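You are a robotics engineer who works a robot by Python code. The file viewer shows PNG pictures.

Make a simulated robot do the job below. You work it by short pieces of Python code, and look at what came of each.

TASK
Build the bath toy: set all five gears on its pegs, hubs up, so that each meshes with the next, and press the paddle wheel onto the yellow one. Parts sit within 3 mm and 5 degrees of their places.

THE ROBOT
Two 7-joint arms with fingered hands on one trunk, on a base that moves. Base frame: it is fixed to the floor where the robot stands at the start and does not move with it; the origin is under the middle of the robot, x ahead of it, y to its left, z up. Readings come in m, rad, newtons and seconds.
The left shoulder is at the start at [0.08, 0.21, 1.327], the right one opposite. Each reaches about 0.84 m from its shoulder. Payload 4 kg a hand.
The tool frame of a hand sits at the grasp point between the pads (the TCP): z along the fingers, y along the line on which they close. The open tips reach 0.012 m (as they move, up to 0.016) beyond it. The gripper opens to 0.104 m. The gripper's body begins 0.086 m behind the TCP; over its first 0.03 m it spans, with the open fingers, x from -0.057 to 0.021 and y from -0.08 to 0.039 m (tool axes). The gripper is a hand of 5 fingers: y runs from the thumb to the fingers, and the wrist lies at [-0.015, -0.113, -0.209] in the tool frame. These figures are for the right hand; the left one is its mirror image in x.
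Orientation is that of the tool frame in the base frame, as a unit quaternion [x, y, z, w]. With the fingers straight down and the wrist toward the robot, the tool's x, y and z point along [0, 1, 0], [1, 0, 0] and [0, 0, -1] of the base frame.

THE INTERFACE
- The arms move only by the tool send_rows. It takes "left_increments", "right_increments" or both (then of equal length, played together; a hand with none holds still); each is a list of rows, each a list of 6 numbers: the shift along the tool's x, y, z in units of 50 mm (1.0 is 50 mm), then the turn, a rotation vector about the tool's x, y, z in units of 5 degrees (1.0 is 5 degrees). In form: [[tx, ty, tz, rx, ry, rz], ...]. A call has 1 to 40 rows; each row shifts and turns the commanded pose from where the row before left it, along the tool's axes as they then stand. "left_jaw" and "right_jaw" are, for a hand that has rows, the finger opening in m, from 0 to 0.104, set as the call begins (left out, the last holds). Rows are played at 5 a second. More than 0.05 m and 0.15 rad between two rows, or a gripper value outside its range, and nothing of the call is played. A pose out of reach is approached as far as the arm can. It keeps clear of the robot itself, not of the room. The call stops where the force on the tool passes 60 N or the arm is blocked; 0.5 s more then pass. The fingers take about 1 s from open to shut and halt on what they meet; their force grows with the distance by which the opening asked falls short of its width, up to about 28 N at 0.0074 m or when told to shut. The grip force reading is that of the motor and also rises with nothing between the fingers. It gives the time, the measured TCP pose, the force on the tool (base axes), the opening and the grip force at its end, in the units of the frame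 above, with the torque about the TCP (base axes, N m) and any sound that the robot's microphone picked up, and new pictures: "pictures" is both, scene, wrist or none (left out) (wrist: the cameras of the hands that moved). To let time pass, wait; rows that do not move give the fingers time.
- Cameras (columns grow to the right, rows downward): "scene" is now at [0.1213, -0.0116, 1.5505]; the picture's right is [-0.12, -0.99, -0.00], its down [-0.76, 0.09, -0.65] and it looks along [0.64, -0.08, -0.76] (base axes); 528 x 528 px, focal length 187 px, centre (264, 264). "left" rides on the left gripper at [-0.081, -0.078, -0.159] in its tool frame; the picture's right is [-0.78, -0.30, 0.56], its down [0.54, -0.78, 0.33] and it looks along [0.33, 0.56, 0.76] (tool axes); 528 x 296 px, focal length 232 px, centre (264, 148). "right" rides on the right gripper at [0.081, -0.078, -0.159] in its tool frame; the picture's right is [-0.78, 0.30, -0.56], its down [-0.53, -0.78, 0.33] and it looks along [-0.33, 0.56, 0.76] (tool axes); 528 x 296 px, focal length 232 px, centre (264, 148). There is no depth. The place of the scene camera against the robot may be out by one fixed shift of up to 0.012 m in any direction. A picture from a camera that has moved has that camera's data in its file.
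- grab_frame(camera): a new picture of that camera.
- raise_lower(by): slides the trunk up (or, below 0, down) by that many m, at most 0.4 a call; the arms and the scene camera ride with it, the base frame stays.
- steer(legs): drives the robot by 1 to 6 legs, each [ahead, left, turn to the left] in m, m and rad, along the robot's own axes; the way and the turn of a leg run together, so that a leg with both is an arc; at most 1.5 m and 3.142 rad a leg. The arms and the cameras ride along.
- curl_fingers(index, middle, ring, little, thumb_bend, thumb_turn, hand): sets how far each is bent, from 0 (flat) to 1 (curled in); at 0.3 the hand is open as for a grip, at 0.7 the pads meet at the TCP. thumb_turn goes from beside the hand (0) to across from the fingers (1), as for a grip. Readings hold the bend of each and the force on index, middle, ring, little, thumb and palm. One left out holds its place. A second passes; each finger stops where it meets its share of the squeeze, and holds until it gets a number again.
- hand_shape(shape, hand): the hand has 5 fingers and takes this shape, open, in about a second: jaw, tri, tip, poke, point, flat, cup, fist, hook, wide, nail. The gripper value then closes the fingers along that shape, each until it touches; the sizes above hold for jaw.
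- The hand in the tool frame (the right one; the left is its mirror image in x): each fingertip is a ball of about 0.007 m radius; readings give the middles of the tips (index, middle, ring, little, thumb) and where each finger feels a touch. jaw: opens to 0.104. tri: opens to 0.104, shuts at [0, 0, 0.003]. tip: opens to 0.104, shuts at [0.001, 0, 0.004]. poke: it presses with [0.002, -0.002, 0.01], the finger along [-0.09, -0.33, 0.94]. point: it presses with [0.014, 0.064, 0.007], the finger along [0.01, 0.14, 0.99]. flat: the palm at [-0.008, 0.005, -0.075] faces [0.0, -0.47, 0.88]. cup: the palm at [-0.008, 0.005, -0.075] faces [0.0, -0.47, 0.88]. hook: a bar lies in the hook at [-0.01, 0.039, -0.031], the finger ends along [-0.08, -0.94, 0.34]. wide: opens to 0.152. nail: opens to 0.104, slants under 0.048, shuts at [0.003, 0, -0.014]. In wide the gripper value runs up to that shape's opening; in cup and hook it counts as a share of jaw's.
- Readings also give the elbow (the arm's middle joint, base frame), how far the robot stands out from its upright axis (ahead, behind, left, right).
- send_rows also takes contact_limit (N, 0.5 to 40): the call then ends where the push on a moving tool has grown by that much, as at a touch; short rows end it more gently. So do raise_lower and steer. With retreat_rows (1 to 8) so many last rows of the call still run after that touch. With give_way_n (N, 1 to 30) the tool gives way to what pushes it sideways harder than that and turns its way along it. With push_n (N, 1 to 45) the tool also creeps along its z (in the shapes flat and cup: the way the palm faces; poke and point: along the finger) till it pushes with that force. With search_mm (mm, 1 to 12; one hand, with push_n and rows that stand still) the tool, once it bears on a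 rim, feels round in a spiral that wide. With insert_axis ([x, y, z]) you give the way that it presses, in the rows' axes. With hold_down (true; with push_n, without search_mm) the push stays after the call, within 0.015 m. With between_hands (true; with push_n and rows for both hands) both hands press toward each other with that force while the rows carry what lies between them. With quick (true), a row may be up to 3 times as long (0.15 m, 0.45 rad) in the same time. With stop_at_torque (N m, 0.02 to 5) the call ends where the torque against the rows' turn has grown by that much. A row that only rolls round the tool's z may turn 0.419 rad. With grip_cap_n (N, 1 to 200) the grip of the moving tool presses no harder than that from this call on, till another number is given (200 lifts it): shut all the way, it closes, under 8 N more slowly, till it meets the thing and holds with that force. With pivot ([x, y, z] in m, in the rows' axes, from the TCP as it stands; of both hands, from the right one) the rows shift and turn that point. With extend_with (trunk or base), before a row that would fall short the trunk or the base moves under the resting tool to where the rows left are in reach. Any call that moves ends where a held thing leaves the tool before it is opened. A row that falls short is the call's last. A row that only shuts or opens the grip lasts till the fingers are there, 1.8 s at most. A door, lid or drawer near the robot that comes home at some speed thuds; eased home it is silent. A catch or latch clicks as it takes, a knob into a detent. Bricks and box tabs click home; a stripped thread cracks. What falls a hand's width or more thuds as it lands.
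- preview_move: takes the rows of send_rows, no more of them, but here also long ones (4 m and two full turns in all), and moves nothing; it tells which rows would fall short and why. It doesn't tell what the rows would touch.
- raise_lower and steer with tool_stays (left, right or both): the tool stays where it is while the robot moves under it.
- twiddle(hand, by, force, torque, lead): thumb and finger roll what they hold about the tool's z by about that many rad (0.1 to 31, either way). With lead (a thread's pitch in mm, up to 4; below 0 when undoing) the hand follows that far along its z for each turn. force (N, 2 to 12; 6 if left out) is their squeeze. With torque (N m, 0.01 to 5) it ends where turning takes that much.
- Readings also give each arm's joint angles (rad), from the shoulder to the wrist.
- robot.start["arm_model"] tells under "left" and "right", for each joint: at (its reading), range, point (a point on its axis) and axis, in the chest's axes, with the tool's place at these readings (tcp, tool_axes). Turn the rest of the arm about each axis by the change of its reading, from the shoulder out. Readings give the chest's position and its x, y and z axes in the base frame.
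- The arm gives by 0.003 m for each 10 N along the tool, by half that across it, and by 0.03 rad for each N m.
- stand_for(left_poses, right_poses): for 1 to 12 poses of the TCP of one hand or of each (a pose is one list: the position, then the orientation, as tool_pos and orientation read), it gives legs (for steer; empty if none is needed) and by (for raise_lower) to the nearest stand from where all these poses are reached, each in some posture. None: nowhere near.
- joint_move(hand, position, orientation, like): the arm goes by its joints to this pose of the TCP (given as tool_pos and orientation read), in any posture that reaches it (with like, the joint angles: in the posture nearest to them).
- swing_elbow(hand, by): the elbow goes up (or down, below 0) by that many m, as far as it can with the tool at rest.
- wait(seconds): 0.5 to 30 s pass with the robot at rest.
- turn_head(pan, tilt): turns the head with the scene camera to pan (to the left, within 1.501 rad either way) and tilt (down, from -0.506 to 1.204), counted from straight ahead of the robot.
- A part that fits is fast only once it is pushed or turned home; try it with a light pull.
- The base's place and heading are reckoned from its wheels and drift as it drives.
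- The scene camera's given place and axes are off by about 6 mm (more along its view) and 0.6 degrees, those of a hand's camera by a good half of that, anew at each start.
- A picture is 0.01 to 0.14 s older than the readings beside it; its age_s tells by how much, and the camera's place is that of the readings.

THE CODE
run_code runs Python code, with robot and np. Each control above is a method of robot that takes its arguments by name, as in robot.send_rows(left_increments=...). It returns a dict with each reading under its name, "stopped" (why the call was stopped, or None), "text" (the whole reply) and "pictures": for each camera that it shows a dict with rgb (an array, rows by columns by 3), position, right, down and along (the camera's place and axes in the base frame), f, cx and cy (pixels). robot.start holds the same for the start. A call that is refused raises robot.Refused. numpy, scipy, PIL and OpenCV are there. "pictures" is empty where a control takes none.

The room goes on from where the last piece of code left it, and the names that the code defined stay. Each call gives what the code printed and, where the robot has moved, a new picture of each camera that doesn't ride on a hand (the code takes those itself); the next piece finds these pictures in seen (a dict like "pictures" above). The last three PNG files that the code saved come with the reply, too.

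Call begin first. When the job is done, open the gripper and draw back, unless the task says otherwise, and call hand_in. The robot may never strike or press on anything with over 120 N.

Request:
begin()

```text
The code runs in /workdir/runs/start0.
time: 0.0
left_tool_pos: [0.5598, 0.0933, 1.037]
left_orientation: [0.707, 0.707, -0.001, -0.001]
left_ft_force: [1.2, 0.1, -0.4]
left_ft_torque: [0.02, -0.01, 0.02]
left_grip_width: 0.1035
left_finger_force: 0.1
left_shape: jaw
left_bend: [0.3, 0.3, 0.3, 0.3, 0.3, 0.97]
left_finger forces: [0.0, 0.0, 0.1, 0.0, 0.0, 0.0]
left_fingertips: [[-0.0058, 0.0583, 0.0027], [0.0108, 0.0584, 0.0041], [0.0284, 0.0604, 0.0005], [0.0432, 0.0573, -0.0193], [0.0003, -0.0594, 0.0022]]
left_joint angles: [-0.164, 0.559, -0.143, 1.613, -0.11, -1.546, 0.278]
left_elbow: [0.2198, 0.19, 1.0624]
right_tool_pos: [0.3162, -0.2886, 1.0739]
right_orientation: [0.708, 0.707, 0.0, 0.0]
right_ft_force: [-0.2, -0.3, -0.2]
right_ft_torque: [0.01, 0.0, -0.04]
right_grip_width: 0.1037
right_finger_force: 0.1
right_shape: jaw
right_bend: [0.3, 0.3, 0.3, 0.3, 0.3, 0.97]
right_finger forces: [0.0, 0.1, 0.1, 0.0, 0.0, 0.0]
right_fingertips: [[0.005, 0.0583, 0.0033], [-0.0111, 0.0595, 0.0037], [-0.0287, 0.0596, 0.0], [-0.0424, 0.0565, -0.0197], [0.0003, -0.0586, 0.0022]]
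right_joint angles: [0.276, 0.061, 0.386, 2.475, 0.391, -1.97, -0.408]
right_elbow: [0.0834, -0.2043, 1.028]
trunk travel left (down, up): [-0.702, 0.138]
robot x, y, heading: [0.0003, 0.0, 0.002]
stands out: [0.636, 0.27, 0.284, 0.351]
chest position: [0.0025, 0.0003, 1.3269]
chest axes: [[1.0, 0.0, -0.002], [0.0, 1.0, 0.0004], [0.002, -0.0004, 1.0]]
head pan, tilt: [-0.124, 0.866]
at 0 s; pictures: scene
```

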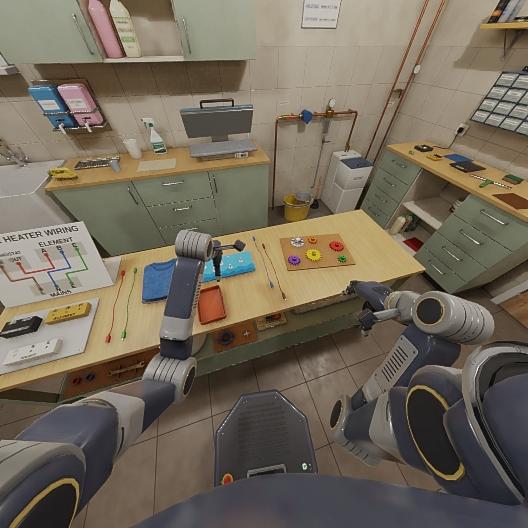

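```python
from PIL import Image
import cv2, json
print(robot.start.keys())
for k,v in robot.start.items():
    if k not in ('pictures','text'): print(k, v)
def save(img, name, crop=None, scale=1):
    a = img['rgb'] if isinstance(img, dict) else img
    im = Image.fromarray(np.asarray(a).astype(np.uint8))
    if crop: im = im.crop(crop)
    if scale!=1: im = im.resize((int(im.width*scale), int(im.height*scale)), Image.BICUBIC)
    im.save(name)
s = robot.start['pictures']['scene']
print({k:v for k,v in s.items() if k!='rgb'})
save(s,'a.png',(180,200,400,340),5)
l = robot.grab_frame(camera='left'); r = robot.grab_frame(camera='right')
print(l['text'])
save(l['pictures']['left'],'l.png',scale=2); save(r['pictures']['right'],'r.png',scale=2)
```

```text
dict_keys(['stopped', 'text', 'time', 'left_tool_pos', 'left_orientation', 'left_ft_force', 'left_ft_torque', 'left_grip_width', 'left_finger_force', 'left_shape', 'left_bend', 'left_finger forces', 'left_fingertips', 'left_joint angles', 'left_elbow', 'right_tool_pos', 'right_orientation', 'right_ft_force', 'right_ft_torque', 'right_grip_width', 'right_finger_force', 'right_shape', 'right_bend', 'right_finger forces', 'right_fingertips', 'right_joint angles', 'right_elbow', 'trunk travel left (down, up)', 'robot x, y, heading', 'stands out', 'chest position', 'chest axes', 'head pan, tilt', 'pictures', 'arm_model'])
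stopped None
time 0.0
left_tool_pos [0.5598, 0.0933, 1.037]
left_orientation [0.707, 0.707, -0.001, -0.001]
left_ft_force [1.2, 0.1, -0.4]
left_ft_torque [0.02, -0.01, 0.02]
left_grip_width 0.1035
left_finger_force 0.1
left_shape jaw
left_bend [0.3, 0.3, 0.3, 0.3, 0.3, 0.97]
left_finger forces [0.0, 0.0, 0.1, 0.0, 0.0, 0.0]
left_fingertips [[-0.0058, 0.0583, 0.0027], [0.0108, 0.0584, 0.0041], [0.0284, 0.0604, 0.0005], [0.0432, 0.0573, -0.0193], [0.0003, -0.0594, 0.0022]]
left_joint angles [-0.164, 0.559, -0.143, 1.613, -0.11, -1.546, 0.278]
left_elbow [0.2198, 0.19, 1.0624]
right_tool_pos [0.3162, -0.2886, 1.0739]
right_orientation [0.708, 0.707, 0.0, 0.0]
right_ft_force [-0.2, -0.3, -0.2]
right_ft_torque [0.01, 0.0, -0.04]
right_grip_width 0.1037
right_finger_force 0.1
right_shape jaw
right_bend [0.3, 0.3, 0.3, 0.3, 0.3, 0.97]
right_finger forces [0.0, 0.1, 0.1, 0.0, 0.0, 0.0]
right_fingertips [[0.005, 0.0583, 0.0033], [-0.0111, 0.0595, 0.0037], [-0.0287, 0.0596, 0.0], [-0.0424, 0.0565, -0.0197], [0.0003, -0.0586, 0.0022]]
right_joint angles [0.276, 0.061, 0.386, 2.475, 0.391, -1.97, -0.408]
right_elbow [0.0834, -0.2043, 1.028]
trunk travel left (down, up) [-0.702, 0.138]
robot x, y, heading [0.0003, 0.0, 0.002]
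stands out [0.636, 0.27, 0.284, 0.351]
chest position [0.0025, 0.0003, 1.3269]
chest axes [[1.0, 0.0, -0.002], [0.0, 1.0, 0.0004], [0.002, -0.0004, 1.0]]
head pan, tilt [-0.124, 0.866]
arm_model {'left': {'at': [-0.16458, 0.55868, -0.14242, 1.61268, -0.10943, -1.54636, 0.27716], 'range': [[-1.8675, 1.8675], [-1.15192, 2.16421], [-2.56563, 2.56563], [0.03491, 2.56563], [-2.86234, 2.86234], [-2.00713, 2.00713], [-3.00197, 3.00197]], 'point': [[0.0772, 0.2105, 0.0702], [0.0774, 0.2105, 0.0002], [0.1246, 0.2027, -0.076], [0.2187, 0.1899, -0.2644], [0.2825, 0.1656, -0.194], [0.4418, 0.1099, -0.0795], [0.4841, 0.1098, -0.1353]], 'axis': [[-0.002, 0.0004, 1.0], [-0.1638, -0.9865, 0.0001], [-0.5246, 0.0871, 0.8469], [-0.2808, -0.9568, -0.0755], [-0.781, 0.2735, -0.5614], [-0.2182, -0.9619, -0.165], [-0.6041, 0.0004, 0.7969]], 'slides': [False, False, False, False, False, False, False], 'tcp': [0.5559, 0.0948, -0.2884], 'tool_axes': [[0.0001, 1.0, -0.0004], [1.0, -0.0001, 0.0028], [0.0028, -0.0004, -1.0]]}, 'right': {'at': [0.27506, 0.06161, 0.38642, 2.4754, 0.39078, -1.97013, -0.40893], 'range': [[-1.8675, 1.8675], [-1.15192, 2.16421], [-2.56563, 2.56563], [0.03491, 2.56563], [-2.86234, 2.86234], [-2.00713, 2.00713], [-3.00197, 3.00197]], 'point': [[0.0772, -0.2095, 0.0703], [0.0774, -0.2095, 0.0003], [0.0829, -0.211, -0.0895], [0.08, -0.2023, -0.3002], [0.109, -0.2276, -0.21], [0.1984, -0.3022, -0.0425], [0.2407, -0.3023, -0.0983]], 'axis': [[0.002, -0.0004, -1.0], [-0.2716, -0.9624, -0.0002], [0.0613, -0.0171, -0.998], [-0.6135, -0.7893, -0.0241], [0.4384, -0.3658, 0.821], [-0.3171, -0.9176, -0.2396], [0.6043, -0.0008, -0.7967]], 'slides': [False, False, False, False, False, False, False], 'tcp': [0.3125, -0.2874, -0.2514], 'tool_axes': [[0.0003, 1.0, -0.0008], [1.0, -0.0003,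 0.0032], [0.0032, -0.0008, -1.0]]}}
{'position': array([ 0.1213, -0.0116,  1.5505]), 'right': array([-1.238e-01, -9.923e-01, -1.000e-04]), 'down': array([-0.7569,  0.0945, -0.6466]), 'along': array([ 0.6417, -0.0799, -0.7628]), 'f': 187.1, 'cx': 264.0, 'cy': 264.0, 'age_s': 0.032}
taken
at 0 s; pictures: a.png, l.png, r.png
```

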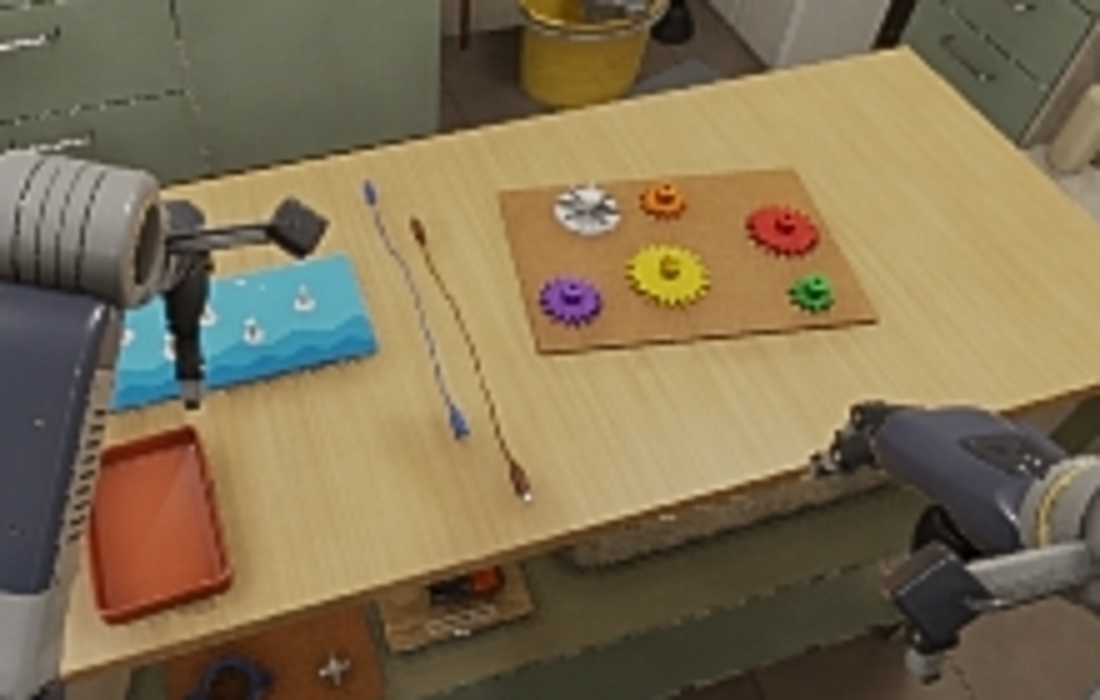

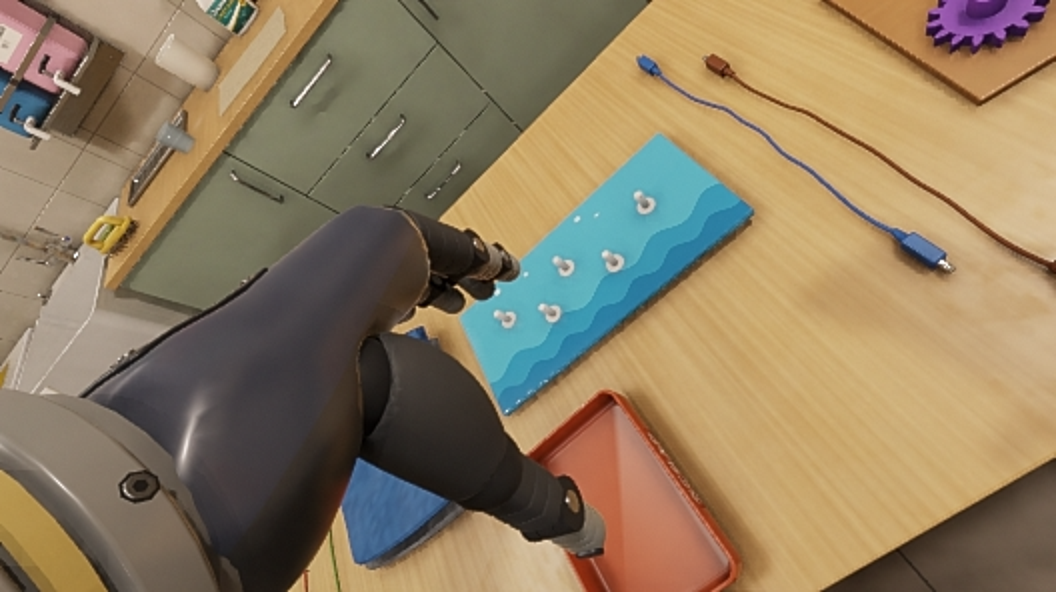

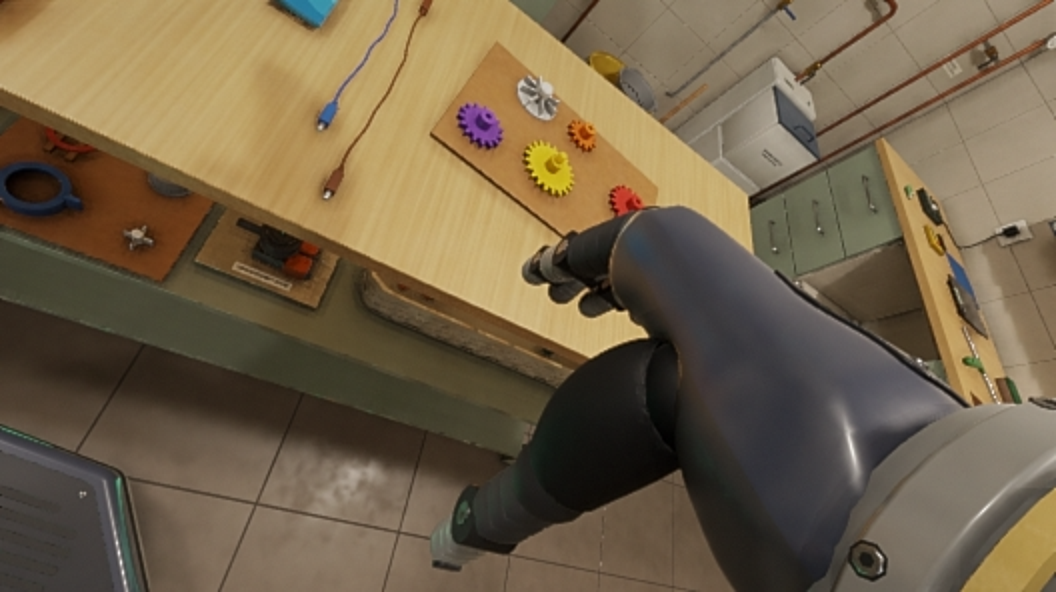

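```python
from scipy.spatial.transform import Rotation as Rot
np.set_printoptions(precision=4, suppress=True, linewidth=150)
def ray(c,u,v):
    d = np.array(c['along'])+np.array(c['right'])*(u-c['cx'])/c['f']+np.array(c['down'])*(v-c['cy'])/c['f']
    return np.array(c['position']), d/np.linalg.norm(d)
def onz(c,u,v,z):
    p,d = ray(c,u,v); return p+d*(z-p[2])/d[2]
def proj(c,P):
    q = np.asarray(P)-np.array(c['position'])
    z = q@np.array(c['along'])
    return np.stack([c['cx']+c['f']*(q@np.array(c['right']))/z, c['cy']+c['f']*(q@np.array(c['down']))/z],-1)
def tri(obs):
    A=np.zeros((3,3));b=np.zeros(3)
    for c,u,v in obs:
        p,d=ray(c,u,v);M=np.eye(3)-np.outer(d,d);A+=M;b+=M@p
    P=np.linalg.solve(A,b)
    return P,[np.round(proj(c,P)-np.array([u,v]),1) for c,u,v in obs]
L0=l['pictures']['left'];R0=r['pictures']['right'];S0=s
print({k:v for k,v in L0.items() if k!='rgb'})
# mat corner
print('mat corner',tri([(S0,180+538/5,200+352/5),(L0,979/2,101/2),(R0,431/2,133/2)]))
print('blue plug',tri([(S0,180+459/5,200+425/5),(L0,924/2,251/2),(R0,327/2,115/2)]))
print('board corner',tri([(S0,180+378/5,200+347/5),(L0,753/2,210/2),(R0,318/2,24/2)]))
print('purple',tri([(S0,180+572/5,200+289/5),(R0,485/2,116/2)]))
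print('yellow',tri([(S0,180+670/5,200+260/5),(R0,562/2,156/2)]))
```

```text
{'position': array([0.4823, 0.0132, 1.1934]), 'right': array([-0.2965, -0.7764, -0.5562]), 'down': array([-0.7766,  0.535 , -0.3328]), 'along': array([ 0.5558,  0.3333, -0.7616]), 'f': 231.6, 'cx': 264.0, 'cy': 148.0, 'age_s': 0.054}
mat corner (array([ 0.6794, -0.1998,  0.8067]), [array([-0.2,  1.7]), array([-1.6,  1.3]), array([ 3.4, -2.2])])
blue plug (array([ 0.6005, -0.1064,  0.812 ]), [array([-0.4,  1.6]), array([-0.3,  1.4]), array([ 3.9, -2.1])])
board corner (array([ 0.6961, -0.0398,  0.8181]), [array([-0.3,  1.8]), array([-0.9,  1.4]), array([ 4.4, -2.3])])
purple (array([ 0.7497, -0.2447,  0.8194]), [array([-1.1,  1.4]), array([ 3.4, -0.8])])
yellow (array([ 0.7865, -0.364 ,  0.8164]), [array([-0.7,  0.5]), array([1.6, 0. ])])
at 0 s; pictures: none, as the robot has not moved
```

```python
def ortho(c,z,x0,x1,y0,y1,res=0.001,grid=0.05):
    # image: up = +x, left = +y
    xs=np.arange(x1,x0,-res); ys=np.arange(y1,y0,-res)
    X,Y=np.meshgrid(xs,ys,indexing='ij')
    P=np.stack([X,Y,np.full_like(X,z)],-1)
    uv=proj(c,P).astype(np.float32)
    out=cv2.remap(np.ascontiguousarray(c['rgb']).astype(np.uint8),uv[...,0]-0.5,uv[...,1]-0.5,cv2.INTER_CUBIC)
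    if grid:
        for x in np.arange(np.ceil(x0/grid)*grid,x1,grid):
            i=int(round((x1-x)/res)); cv2.line(out,(0,i),(12,i),(255,0,0),1); cv2.putText(out,'%.3f'%x,(14,i+4),cv2.FONT_HERSHEY_SIMPLEX,0.35,(0,0,0),1)
        for y in np.arange(np.ceil(y0/grid)*grid,y1,grid):
            j=int(round((y1-y)/res)); cv2.line(out,(j,0),(j,12),(255,0,0),1); cv2.putText(out,'%.3f'%y,(j-18,24),cv2.FONT_HERSHEY_SIMPLEX,0.35,(0,0,0),1)
    return out
save(ortho(S0,0.805,0.3,1.1,-0.9,0.6,0.00125,0.1),'a.png')
save(ortho(L0,0.82,0.55,0.9,-0.15,0.3,0.0005),'b.png')
print(onz(S0,273,390,0.3), onz(S0,273,390,0.2), onz(S0,273,390,0.0))
```

```text
[ 0.2528 -0.0784  0.3   ] [ 0.2633 -0.0837  0.2   ] [ 0.2844 -0.0944  0.    ]
at 0 s; pictures: a.png, b.png
```

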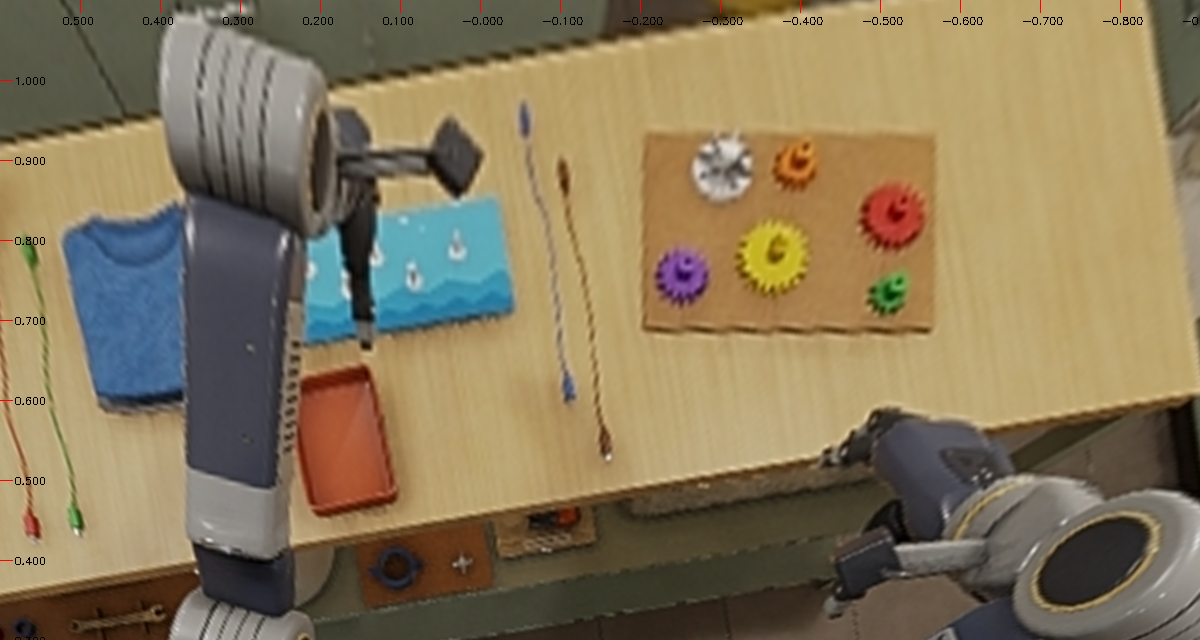

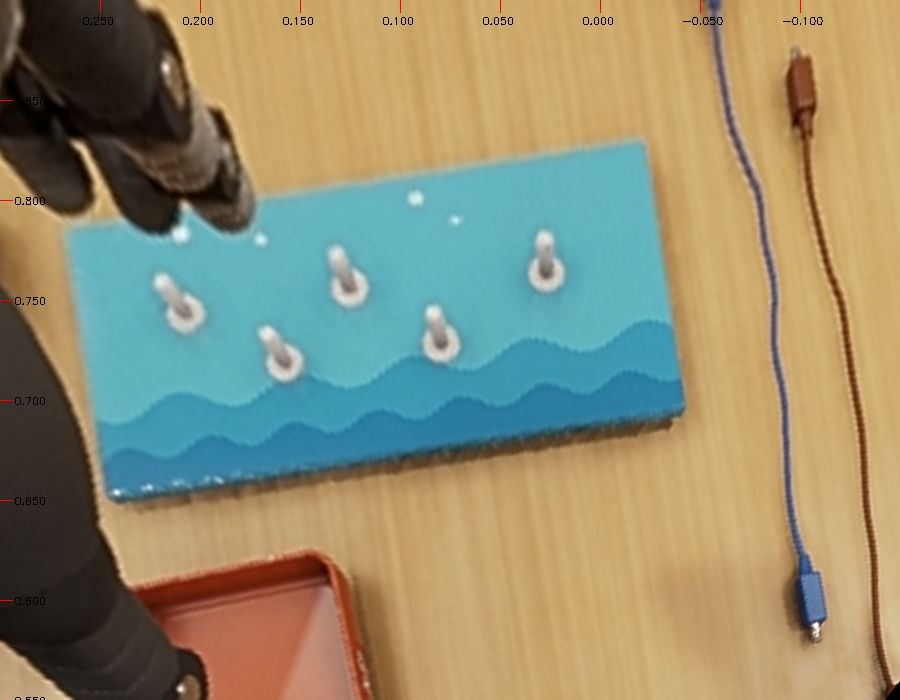

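```python
def Rdown(yaw):
    # fingers down, tool y pointing along heading yaw
    y=np.array([np.cos(yaw),np.sin(yaw),0]); z=np.array([0,0,-1.]); x=np.cross(y,z)
    return np.stack([x,y,z],1)
def pose(p,R): return list(map(float,p))+list(map(float,Rot.from_matrix(R).as_quat()))
print(Rdown(0))
P=[pose([0.743,0.207,0.84],Rdown(0.7)),pose([0.763,0.026,0.84],Rdown(0.5)),pose([0.83,-0.515,0.82],Rdown(-0.3)),pose([0.895,-0.39,0.82],Rdown(-0.1)),pose([0.885,-0.30,0.82],Rdown(0)),pose([0.735,-0.51,0.82],Rdown(-0.3))]
print(robot.stand_for(right_poses=P))
P=[pose([0.743,0.207,0.84],Rdown(0.165)),pose([0.763,0.026,0.84],Rdown(0.165)),pose([0.83,-0.515,0.82],Rdown(0.165)),pose([0.895,-0.39,0.82],Rdown(0.165))]
print(robot.stand_for(right_poses=P))
h=robot.turn_head(pan=0.0,tilt=1.2)
save(h['pictures']['scene'],'a.png',scale=2)
```

```text
[[-0.  1.  0.]
 [ 1.  0.  0.]
 [ 0.  0. -1.]]
{'stopped': None, 'text': 'legs: [[0.15, -0.075, 0.0], [0.0, 0.0, 0.524]]\nby: -0.3', 'legs': [[0.15, -0.075, 0.0], [0.0, 0.0, 0.524]], 'by': -0.3, 'pictures': {}}
{'stopped': None, 'text': 'legs: [[0.15, -0.15, 0.0], [0.0, 0.0, 1.047]]\nby: -0.3', 'legs': [[0.15, -0.15, 0.0], [0.0, 0.0, 1.047]], 'by': -0.3, 'pictures': {}}
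at 1 s; pictures: scene, a.png
```

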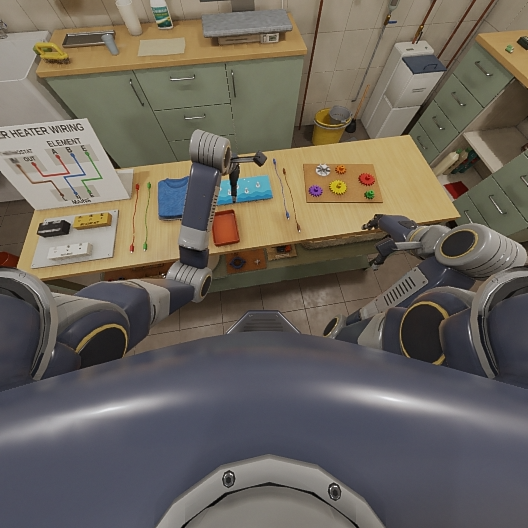

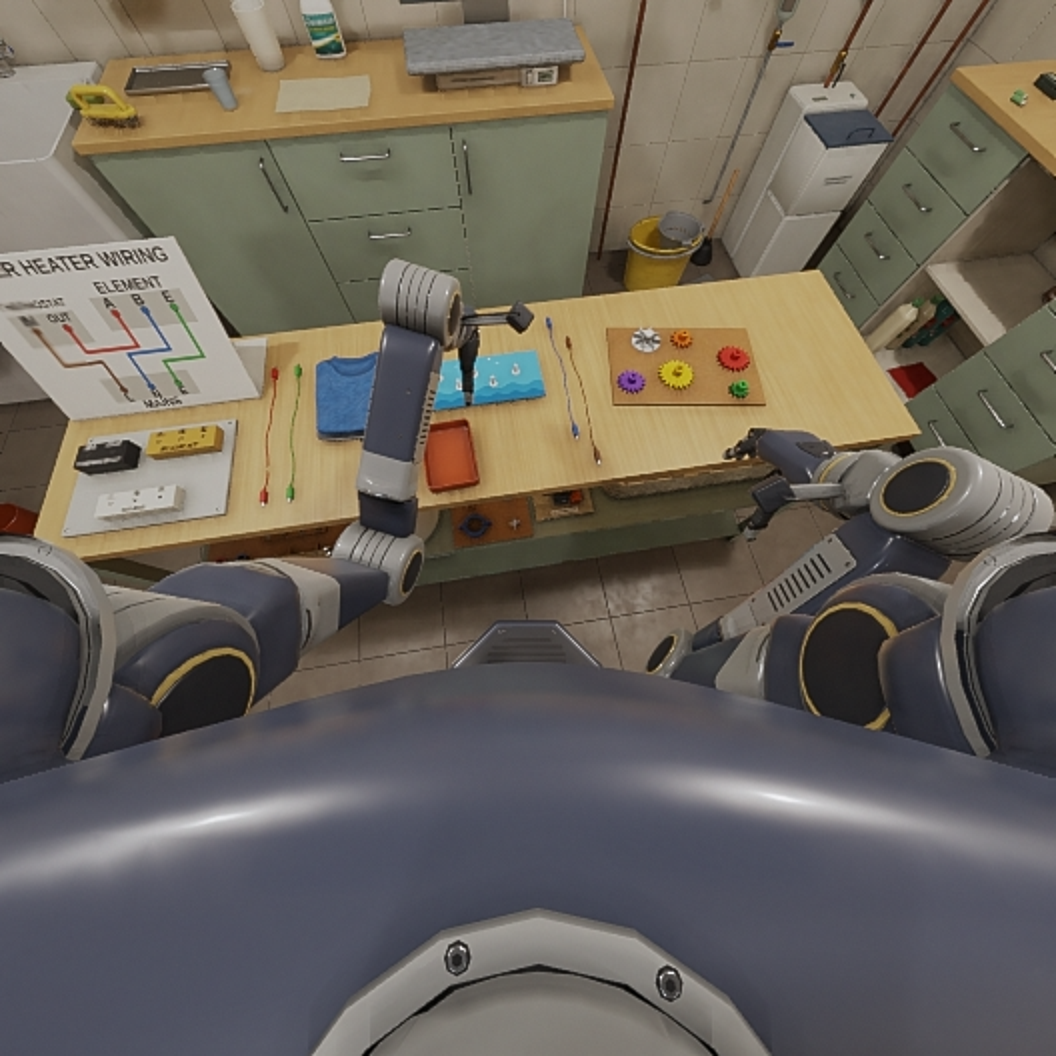

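```python
for uv in [(215,480),(215,432),(243,393),(275,388),(305,415),(318,472)]: print(uv,onz(S0,*uv,0.25),onz(S0,*uv,0.1))
AM=robot.start['arm_model']
def fk(hand,q):
    m=AM[hand]; R=np.eye(3); t=np.zeros(3); pts=[]; axs=[]
    for i in range(7):
        a=np.array(m['axis'][i]); a=a/np.linalg.norm(a); p=np.array(m['point'][i])
        pts.append(R@p+t); axs.append(R@a)
        Ri=Rot.from_rotvec(a*(q[i]-m['at'][i])).as_matrix()
        t=R@(p-Ri@p)+t; R=R@Ri
    return R@np.array(m['tcp'])+t, R@np.array(m['tool_axes']).T, np.array(pts), np.array(axs)
from scipy.optimize import least_squares
def ik(hand,p,Rt,q0):
    rg=np.array(AM[hand]['range'])
    def f(q):
        pp,RR,_,_=fk(hand,q)
        return np.r_[(pp-p)*10,Rot.from_matrix(RR@Rt.T).as_rotvec(),0.003*(q-q0)]
    r_=least_squares(f,np.clip(q0,rg[:,0]+.06,rg[:,1]-.06),bounds=(rg[:,0]+.05,rg[:,1]-.05))
    return r_.x,np.linalg.norm(r_.fun[:6])
targets={'p1':(0.743,0.207,0.83),'p3':(0.757,0.125,.83),'p5':(0.763,0.026,.83),'pur':(0.745,-0.25,.82),'yel':(0.77,-0.365,.82),'grn':(0.725,-0.505,.82),'red':(0.82,-0.51,.82),'org':(0.88,-0.385,.82),'pad':(0.875,-0.30,.82)}
def evalstand(bx,by,th,cz):
    Rb=Rot.from_euler('z',th).as_matrix()
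    sh=np.array([bx,by,cz])+Rb@np.array([0.08,-0.21,0])
    out=[]
    for k,p in targets.items():
        p=np.array(p); d=p-sh; yaw=np.arctan2(d[1],d[0])
        w=p+Rdown(yaw)@np.array([-0.015,-0.113,-0.209])
        q,e=ik('right',Rb.T@(p-np.array([bx,by,cz])),Rb.T@Rdown(yaw),np.array([0,0.6,0.1,1.5,0,-1.5,0]))
        out.append((k,round(np.linalg.norm(w-sh),3),round(yaw,2),round(e,3),np.round(q,2)))
    return out
for o in evalstand(0.15,-0.05,0.35,1.2): print(o)
```

```text
(215, 480) [-0.0508  0.2375  0.25  ] [-0.0706  0.2662  0.1   ]
(215, 432) [0.116  0.2448 0.25  ] [0.1154 0.2743 0.1   ]
(243, 393) [0.2652 0.0924 0.25  ] [0.2818 0.1044 0.1   ]
(275, 388) [ 0.2663 -0.0941  0.25  ] [ 0.283  -0.1037  0.1   ]
(305, 415) [ 0.1251 -0.2354  0.25  ] [ 0.1255 -0.2612  0.1   ]
(318, 472) [-0.0854 -0.2409  0.25  ] [-0.1092 -0.2673  0.1   ]
('p1', np.float64(0.53), np.float64(0.76), np.float64(0.0), array([-0.37,  0.84, -0.04,  0.84,  0.04, -1.04, -0.02]))
('p3', np.float64(0.489), np.float64(0.64), np.float64(0.0), array([-0.24,  0.69, -0.03,  1.1 ,  0.03, -1.14, -0.03]))
('p5', np.float64(0.444), np.float64(0.49), np.float64(0.0), array([-0.11,  0.53,  0.02,  1.34,  0.02, -1.22, -0.05]))
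('pur', np.float64(0.377), np.float64(-0.07), np.float64(0.0), array([ 0.23,  0.29,  0.28,  1.64, -0.01, -1.28, -0.11]))
('yel', np.float64(0.418), np.float64(-0.3), np.float64(0.0), array([ 0.43,  0.44,  0.35,  1.46, -0.06, -1.23, -0.15]))
('grn', np.float64(0.436), np.float64(-0.59), np.float64(0.0), array([ 0.67,  0.51,  0.44,  1.38, -0.1 , -1.21, -0.19]))
('red', np.float64(0.514), np.float64(-0.51), np.float64(0.0), array([ 0.74,  0.77,  0.3 ,  0.95, -0.12, -1.05, -0.15]))
('org', np.float64(0.522), np.float64(-0.28), np.float64(0.0), array([ 0.55,  0.8 ,  0.23,  0.89, -0.09, -1.04, -0.12]))
('pad', np.float64(0.501), np.float64(-0.14), np.float64(0.0), array([ 0.41,  0.72,  0.21,  1.03, -0.07, -1.09, -0.12]))
at 1 s; pictures: none, as the robot has not moved
```

```python
def plane(c,a,b):
    p,d1=ray(c,*a);_,d2=ray(c,*b);n=np.cross(d1,d2);n/=np.linalg.norm(n);return n,n@p
n1,c1=plane(S0,(304,339),(356,326))
for uv in [(0,150),(250,229)]:
    p,d=ray(R0,*uv); t=(c1-n1@p)/(n1@d); P=p+t*d; print(P, P[0]*.986+P[1]*.164)
n1,c1=plane(S0,(193,335),(400,277))
for uv in [(0,45),(290,181)]:
    p,d=ray(R0,*uv); t=(c1-n1@p)/(n1@d); P=p+t*d; print(P, P[0]*.986+P[1]*.164)
```

```text
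[ 0.25   -0.1746  1.1515] 0.2178266023830313
[ 0.2841 -0.2886  1.0731] 0.23283570420112204
[0.4997 0.1609 0.6523] 0.5190512843282757
[ 0.7492 -0.7373  0.4333] 0.6177784757504681
at 1 s; pictures: none, as the robot has not moved
```

```python
for z in (0,0.1,0.2,0.3):
    P=onz(S0,304,339,z); print(z,P,P[0]*.986+P[1]*.164)
ST={}
def upd(r):
    global ST
    ST.update({k:v for k,v in r.items() if k not in('pictures',)})
    return r
def show(r,hands=('right',)):
    print('stopped:',r.get('stopped'),' t=',r.get('time'))
    for h in hands:
        print(h,'pos',r[h+'_tool_pos'],'q',r[h+'_orientation'],'F',r[h+'_ft_force'],'T',r[h+'_ft_torque'],'w',r[h+'_grip_width'],'gf',r[h+'_finger_force'],'ff',r[h+'_finger forces'])
    for k in r:
        if 'sound' in k or 'touch' in k or 'heard' in k: print(k,r[k])
robot.turn_head(pan=-0.35,tilt=0.9)
r=upd(robot.steer(legs=[[0,0,0.35],[0.13*np.cos(.35)-0.05*np.sin(.35),-0.13*np.sin(.35)-0.05*np.cos(.35),0]]))
print(r['text'])
```

```text
0 [ 0.5944 -0.3972  0.    ] 0.5209108391070066
0.1 [ 0.5639 -0.3723  0.1   ] 0.4949055866654067
0.2 [ 0.5333 -0.3475  0.2   ] 0.4689003342238068
0.3 [ 0.5028 -0.3226  0.3   ] 0.44289508178220693
time: 5.5
left_tool_pos: [0.6252, 0.2261, 1.036]
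left_orientation: [0.575, 0.818, -0.001, -0.001]
left_ft_force: [0.4, 0.6, -0.1]
left_ft_torque: [-0.01, 0.02, -0.01]
left_grip_width: 0.1038
left_finger_force: 0.0
left_shape: jaw
left_bend: [0.3, 0.3, 0.3, 0.3, 0.3, 0.97]
left_finger forces: [0.0, 0.0, 0.0, 0.1, 0.0, 0.0]
left_fingertips: [[-0.0058, 0.0583, 0.0027], [0.0108, 0.0584, 0.0041], [0.0284, 0.0604, 0.0005], [0.0432, 0.0573, -0.0193], [0.0003, -0.0594, 0.0022]]
left_joint angles: [-0.164, 0.56, -0.143, 1.613, -0.11, -1.548, 0.278]
left_elbow: [0.2739, 0.2019, 1.0614]
right_tool_pos: [0.5262, -0.2154, 1.0729]
right_orientation: [0.574, 0.819, -0.001, -0.002]
right_ft_force: [-0.5, 0.7, 0.3]
right_ft_torque: [0.01, 0.01, 0.0]
right_grip_width: 0.1037
right_finger_force: 0.0
right_shape: jaw
right_bend: [0.3, 0.3, 0.3, 0.3, 0.3, 0.97]
right_finger forces: [0.0, 0.0, 0.0, 0.0, 0.0, 0.0]
right_fingertips: [[0.005, 0.0583, 0.0033], [-0.0111, 0.0595, 0.0037], [-0.0287, 0.0596, 0.0], [-0.0424, 0.0565, -0.0197], [0.0003, -0.0586, 0.0022]]
right_joint angles: [0.276, 0.061, 0.387, 2.477, 0.391, -1.97, -0.408]
right_elbow: [0.2772, -0.2153, 1.0278]
trunk travel left (down, up): [-0.702, 0.138]
robot x, y, heading: [0.1297, -0.0537, 0.348]
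stands out: [0.636, 0.27, 0.283, 0.351]
chest position: [0.1327, -0.051, 1.3267]
chest axes: [[0.9405, 0.3398, -0.0024], [-0.3398, 0.9405, 0.0008], [0.0026, 0.0001, 1.0]]
head pan, tilt: [-0.351, 0.901]
at 5 s; pictures: scene
```

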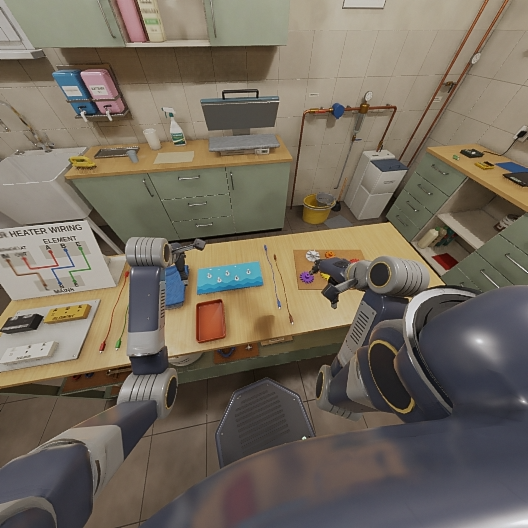

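```python
def cur(hand):
    return np.array(ST[hand+'_tool_pos']), Rot.from_quat(ST[hand+'_orientation']).as_matrix()
def mkrows(p0,R0,p1,R1,step=0.03,astep=0.1,n=None):
    rv=Rot.from_matrix(R0.T@R1).as_rotvec()
    if n is None: n=int(max(1,np.ceil(np.linalg.norm(p1-p0)/step),np.ceil(np.linalg.norm(rv)/astep)))
    rows=[];R=R0.copy();dR=Rot.from_rotvec(rv/n).as_matrix()
    for i in range(n):
        rows.append([float(x) for x in np.r_[R.T@(p1-p0)/n/0.05, np.degrees(rv/n)/5]])
        R=R@dR
    return rows
def send(hand,rows,jaw=None,**kw):
    a={hand+'_increments':rows}
    if jaw is not None: a[hand+'_jaw']=jaw
    r=upd(robot.send_rows(**a,**kw))
    if r['stopped']: print('STOPPED:',r['stopped'])
    return r
def goto(hand,p,R=None,step=0.03,astep=0.1,jaw=None,**kw):
    p0,R0=cur(hand); p=np.array(p,float)
    if R is None: R=R0
    rows=mkrows(p0,R0,p,R,step,astep)
    while len(rows)>40:
        r=send(hand,rows[:40],jaw,**kw); rows=rows[40:]
        if r['stopped']: return r
    return send(hand,rows,jaw,**kw)
def prev(hand,p,R):
    p0,R0=cur(hand)
    return robot.preview_move(**{hand+'_increments':mkrows(p0,R0,np.array(p,float),R,0.05,0.15)})['text']
def grab(cam):
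    return robot.grab_frame(camera=cam)['pictures'][cam]
def err(hand,p,R):
    p0,R0=cur(hand); return np.array(p)-p0, Rot.from_matrix(R@R0.T).as_rotvec()
r=upd(robot.raise_lower(by=-0.1)); show(r,('left','right'))
print(prev('right',[0.72,-0.33,0.93],Rdown(-0.2)))
```

```text
stopped: None  t= 7.2
left pos [0.6266, 0.2278, 0.9373] q [0.575, 0.818, -0.001, -0.001] F [0.0, 0.8, -0.4] T [-0.05, 0.01, 0.0] w 0.1038 gf 0.0 ff [0.1, 0.0, 0.0, 0.0, 0.1, 0.0]
right pos [0.5261, -0.2144, 0.973] q [0.575, 0.818, 0.0, 0.0] F [0.1, -0.3, -0.4] T [0.02, -0.01, 0.0] w 0.1037 gf 0.1 ff [0.1, 0.0, 0.1, 0.0, 0.1, 0.1]
every row is in reach
right fingertips at the last pose, as now bent (base frame): [[0.777, -0.336, 0.928], [0.775, -0.353, 0.927], [0.772, -0.369, 0.931], [0.767, -0.384, 0.95], [0.661, -0.319, 0.929]]
at 7 s; pictures: scene
```

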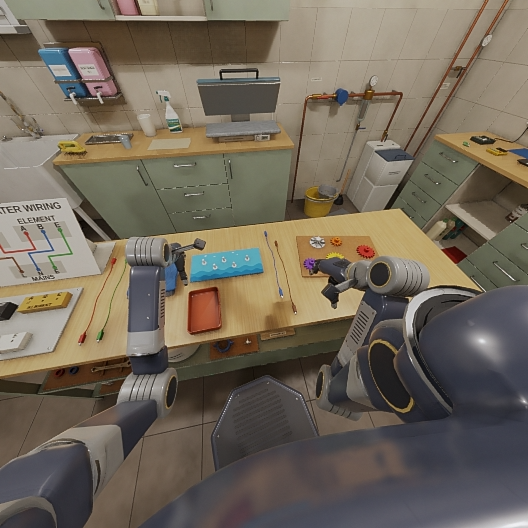

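```python
V={}
r=goto('right',[0.76,-0.42,0.93],Rdown(-0.2)); show(r); print(r['right_elbow'],r['right_joint angles'])
V['m1']=grab('right'); save(V['m1'],'a.png',scale=2.5)
r=goto('right',[0.82,-0.56,0.93],Rdown(-0.5)); show(r); print(r['right_elbow'],r['right_joint angles'])
V['m2']=grab('right'); save(V['m2'],'b.png',scale=2.5)
V['l1']=grab('left'); save(V['l1'],'c.png',scale=2.5)
```

```text
stopped: None  t= 10.5
right pos [0.759, -0.4193, 0.9316] q [0.772, 0.635, 0.0, -0.001] F [0.9, 0.3, 0.0] T [0.01, -0.02, 0.0] w 0.1039 gf 0.1 ff [0.1, 0.0, 0.1, 0.0, 0.0, 0.1]
[0.448, -0.2475, 0.981] [0.545, 0.679, 0.428, 1.457, -0.009, -1.487, -0.428]
stopped: None  t= 12.3
right pos [0.8208, -0.5623, 0.9301] q [0.861, 0.509, -0.003, 0.001] F [-0.1, 0.0, -0.1] T [-0.03, 0.02, 0.03] w 0.1039 gf 0.0 ff [0.0, 0.1, 0.0, 0.1, 0.0, 0.0]
[0.5044, -0.3193, 1.0552] [0.778, 1.028, 0.421, 0.829, -0.211, -1.169, -0.26]
at 12 s; pictures: scene, a.png, b.png, c.png
```

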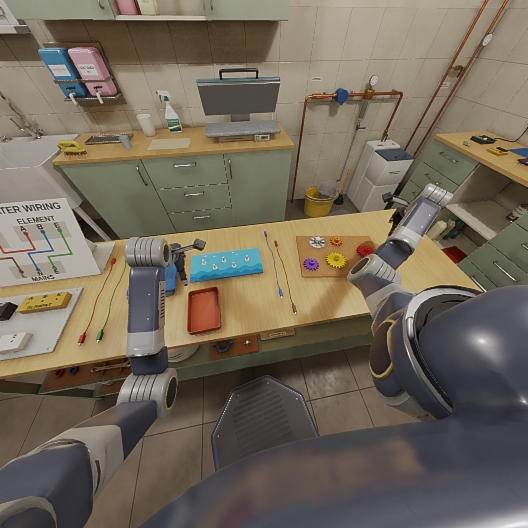

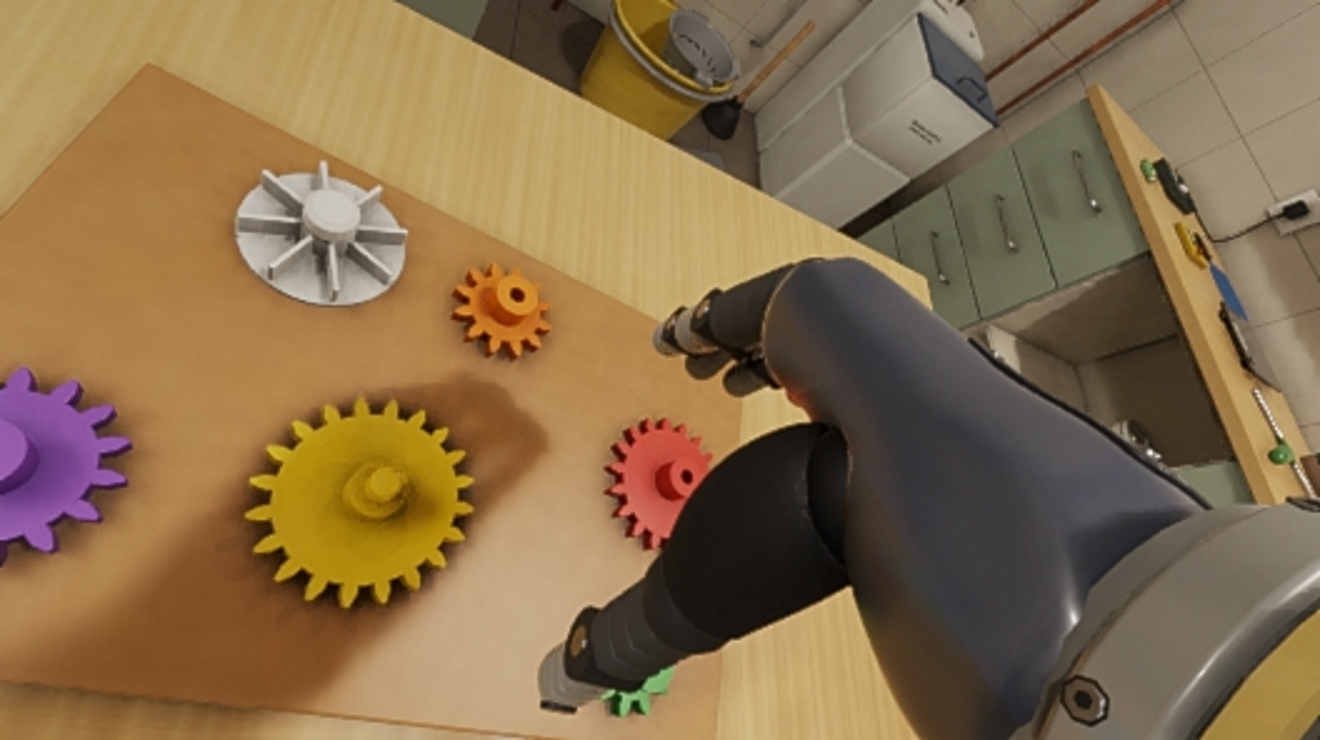

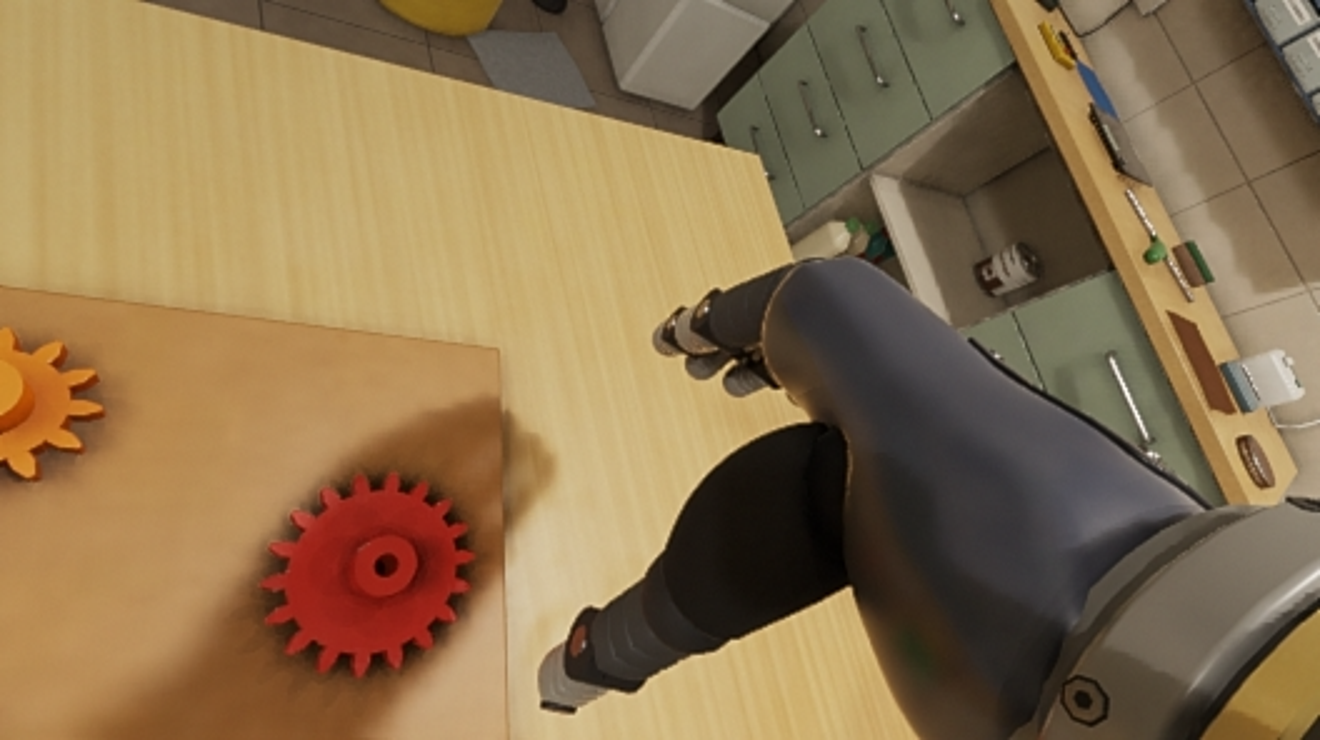

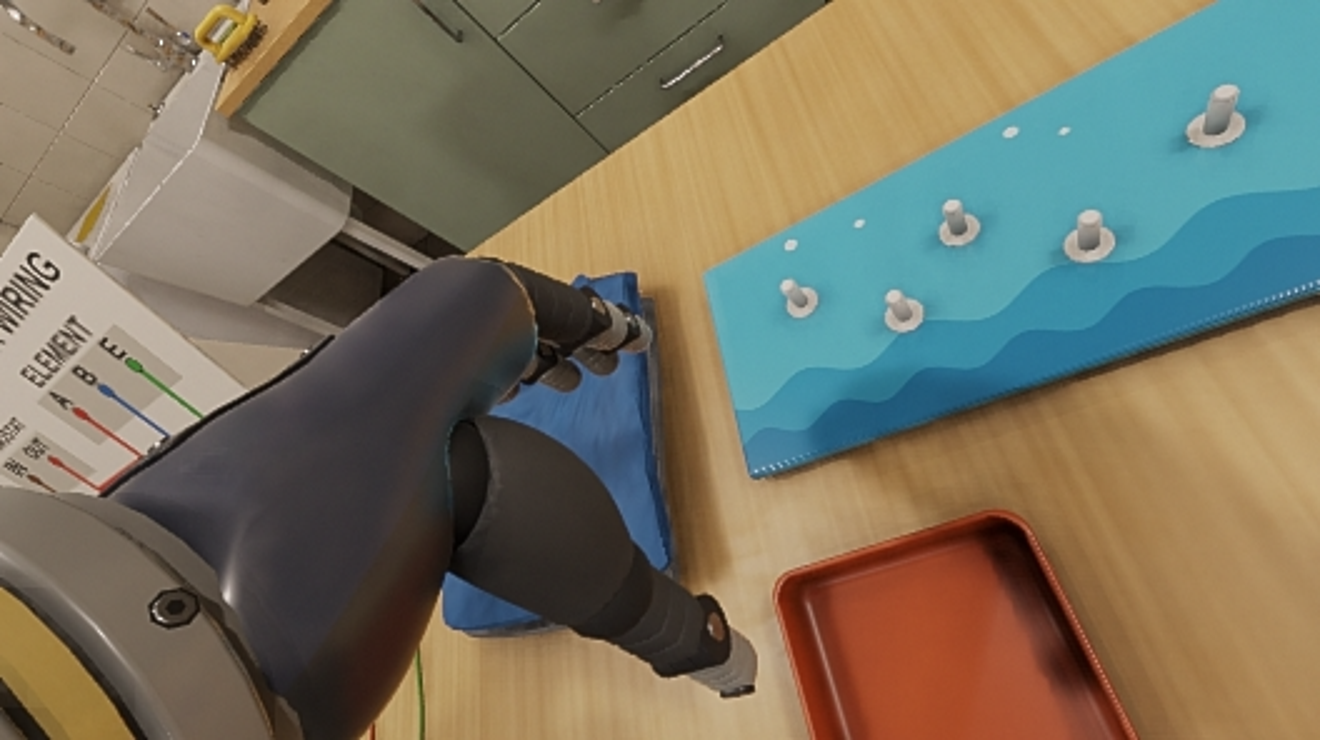

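```python
print(prev('left',[0.50,0.45,0.98],Rdown(0.0)))
r=goto('left',[0.50,0.45,0.98],Rdown(0.0)); show(r,('left',)); print(r['left_elbow'])
def view(name,p,R,hand='right'):
    r=goto(hand,p,R); c=grab(hand); c['tool']=cur(hand); V[name]=c; print(name,err(hand,p,R)); return c
view('m3',[0.72,-0.55,0.92],Rdown(-0.5))
view('m4',[0.88,-0.43,0.92],Rdown(-0.1))
view('m5',[0.80,-0.33,0.93],Rdown(0.3))
view('m6',[0.72,-0.29,0.92],Rdown(-0.3))
view('m7',[0.78,-0.45,1.02],Rdown(-0.6))
view('m8',[0.70,-0.33,1.00],Rdown(0.2))
def sheet(names,fn,cols=2,scale=1.3):
    ims=[V[n]['rgb'] for n in names]
    while len(ims)%cols: ims.append(np.zeros_like(ims[0]))
    save(np.vstack([np.hstack(ims[i:i+cols]) for i in range(0,len(ims),cols)]),fn,scale=scale)
sheet(['m3','m4','m5','m6','m7','m8'],'a.png')
```

```text
every row is in reach
left fingertips at the last pose, as now bent (base frame): [[0.557, 0.445, 0.978], [0.558, 0.462, 0.977], [0.559, 0.479, 0.981], [0.556, 0.494, 1.0], [0.44, 0.451, 0.979]]
stopped: None  t= 14.6
left pos [0.4994, 0.4526, 0.9789] q [0.708, 0.706, 0.0, 0.0] F [0.6, 0.1, -0.3] T [0.01, 0.06, -0.02] w 0.1038 gf 0.1 ff [0.0, 0.0, 0.1, 0.0, 0.0, 0.0]
[0.2582, 0.2925, 0.9763]
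m3 (array([ 0.0003, -0.0003, -0.0004]), array([0.0024, 0.0038, 0.003 ]))
m4 (array([ 0.0017, -0.0008,  0.001 ]), array([-0.003 , -0.0027,  0.0004]))
m5 (array([ 0.0014,  0.0013, -0.0016]), array([-0.0003, -0.0072, -0.0066]))
m6 (array([-0.0018,  0.0001,  0.0026]), array([0.0016, 0.0012, 0.0054]))
m7 (array([-0.0012, -0.0009,  0.0002]), array([-0.0072,  0.0007, -0.0075]))
m8 (array([ 0.0006, -0.0005, -0.0006]), array([0.0038, 0.0046, 0.0031]))
at 26 s; pictures: scene, a.png
```

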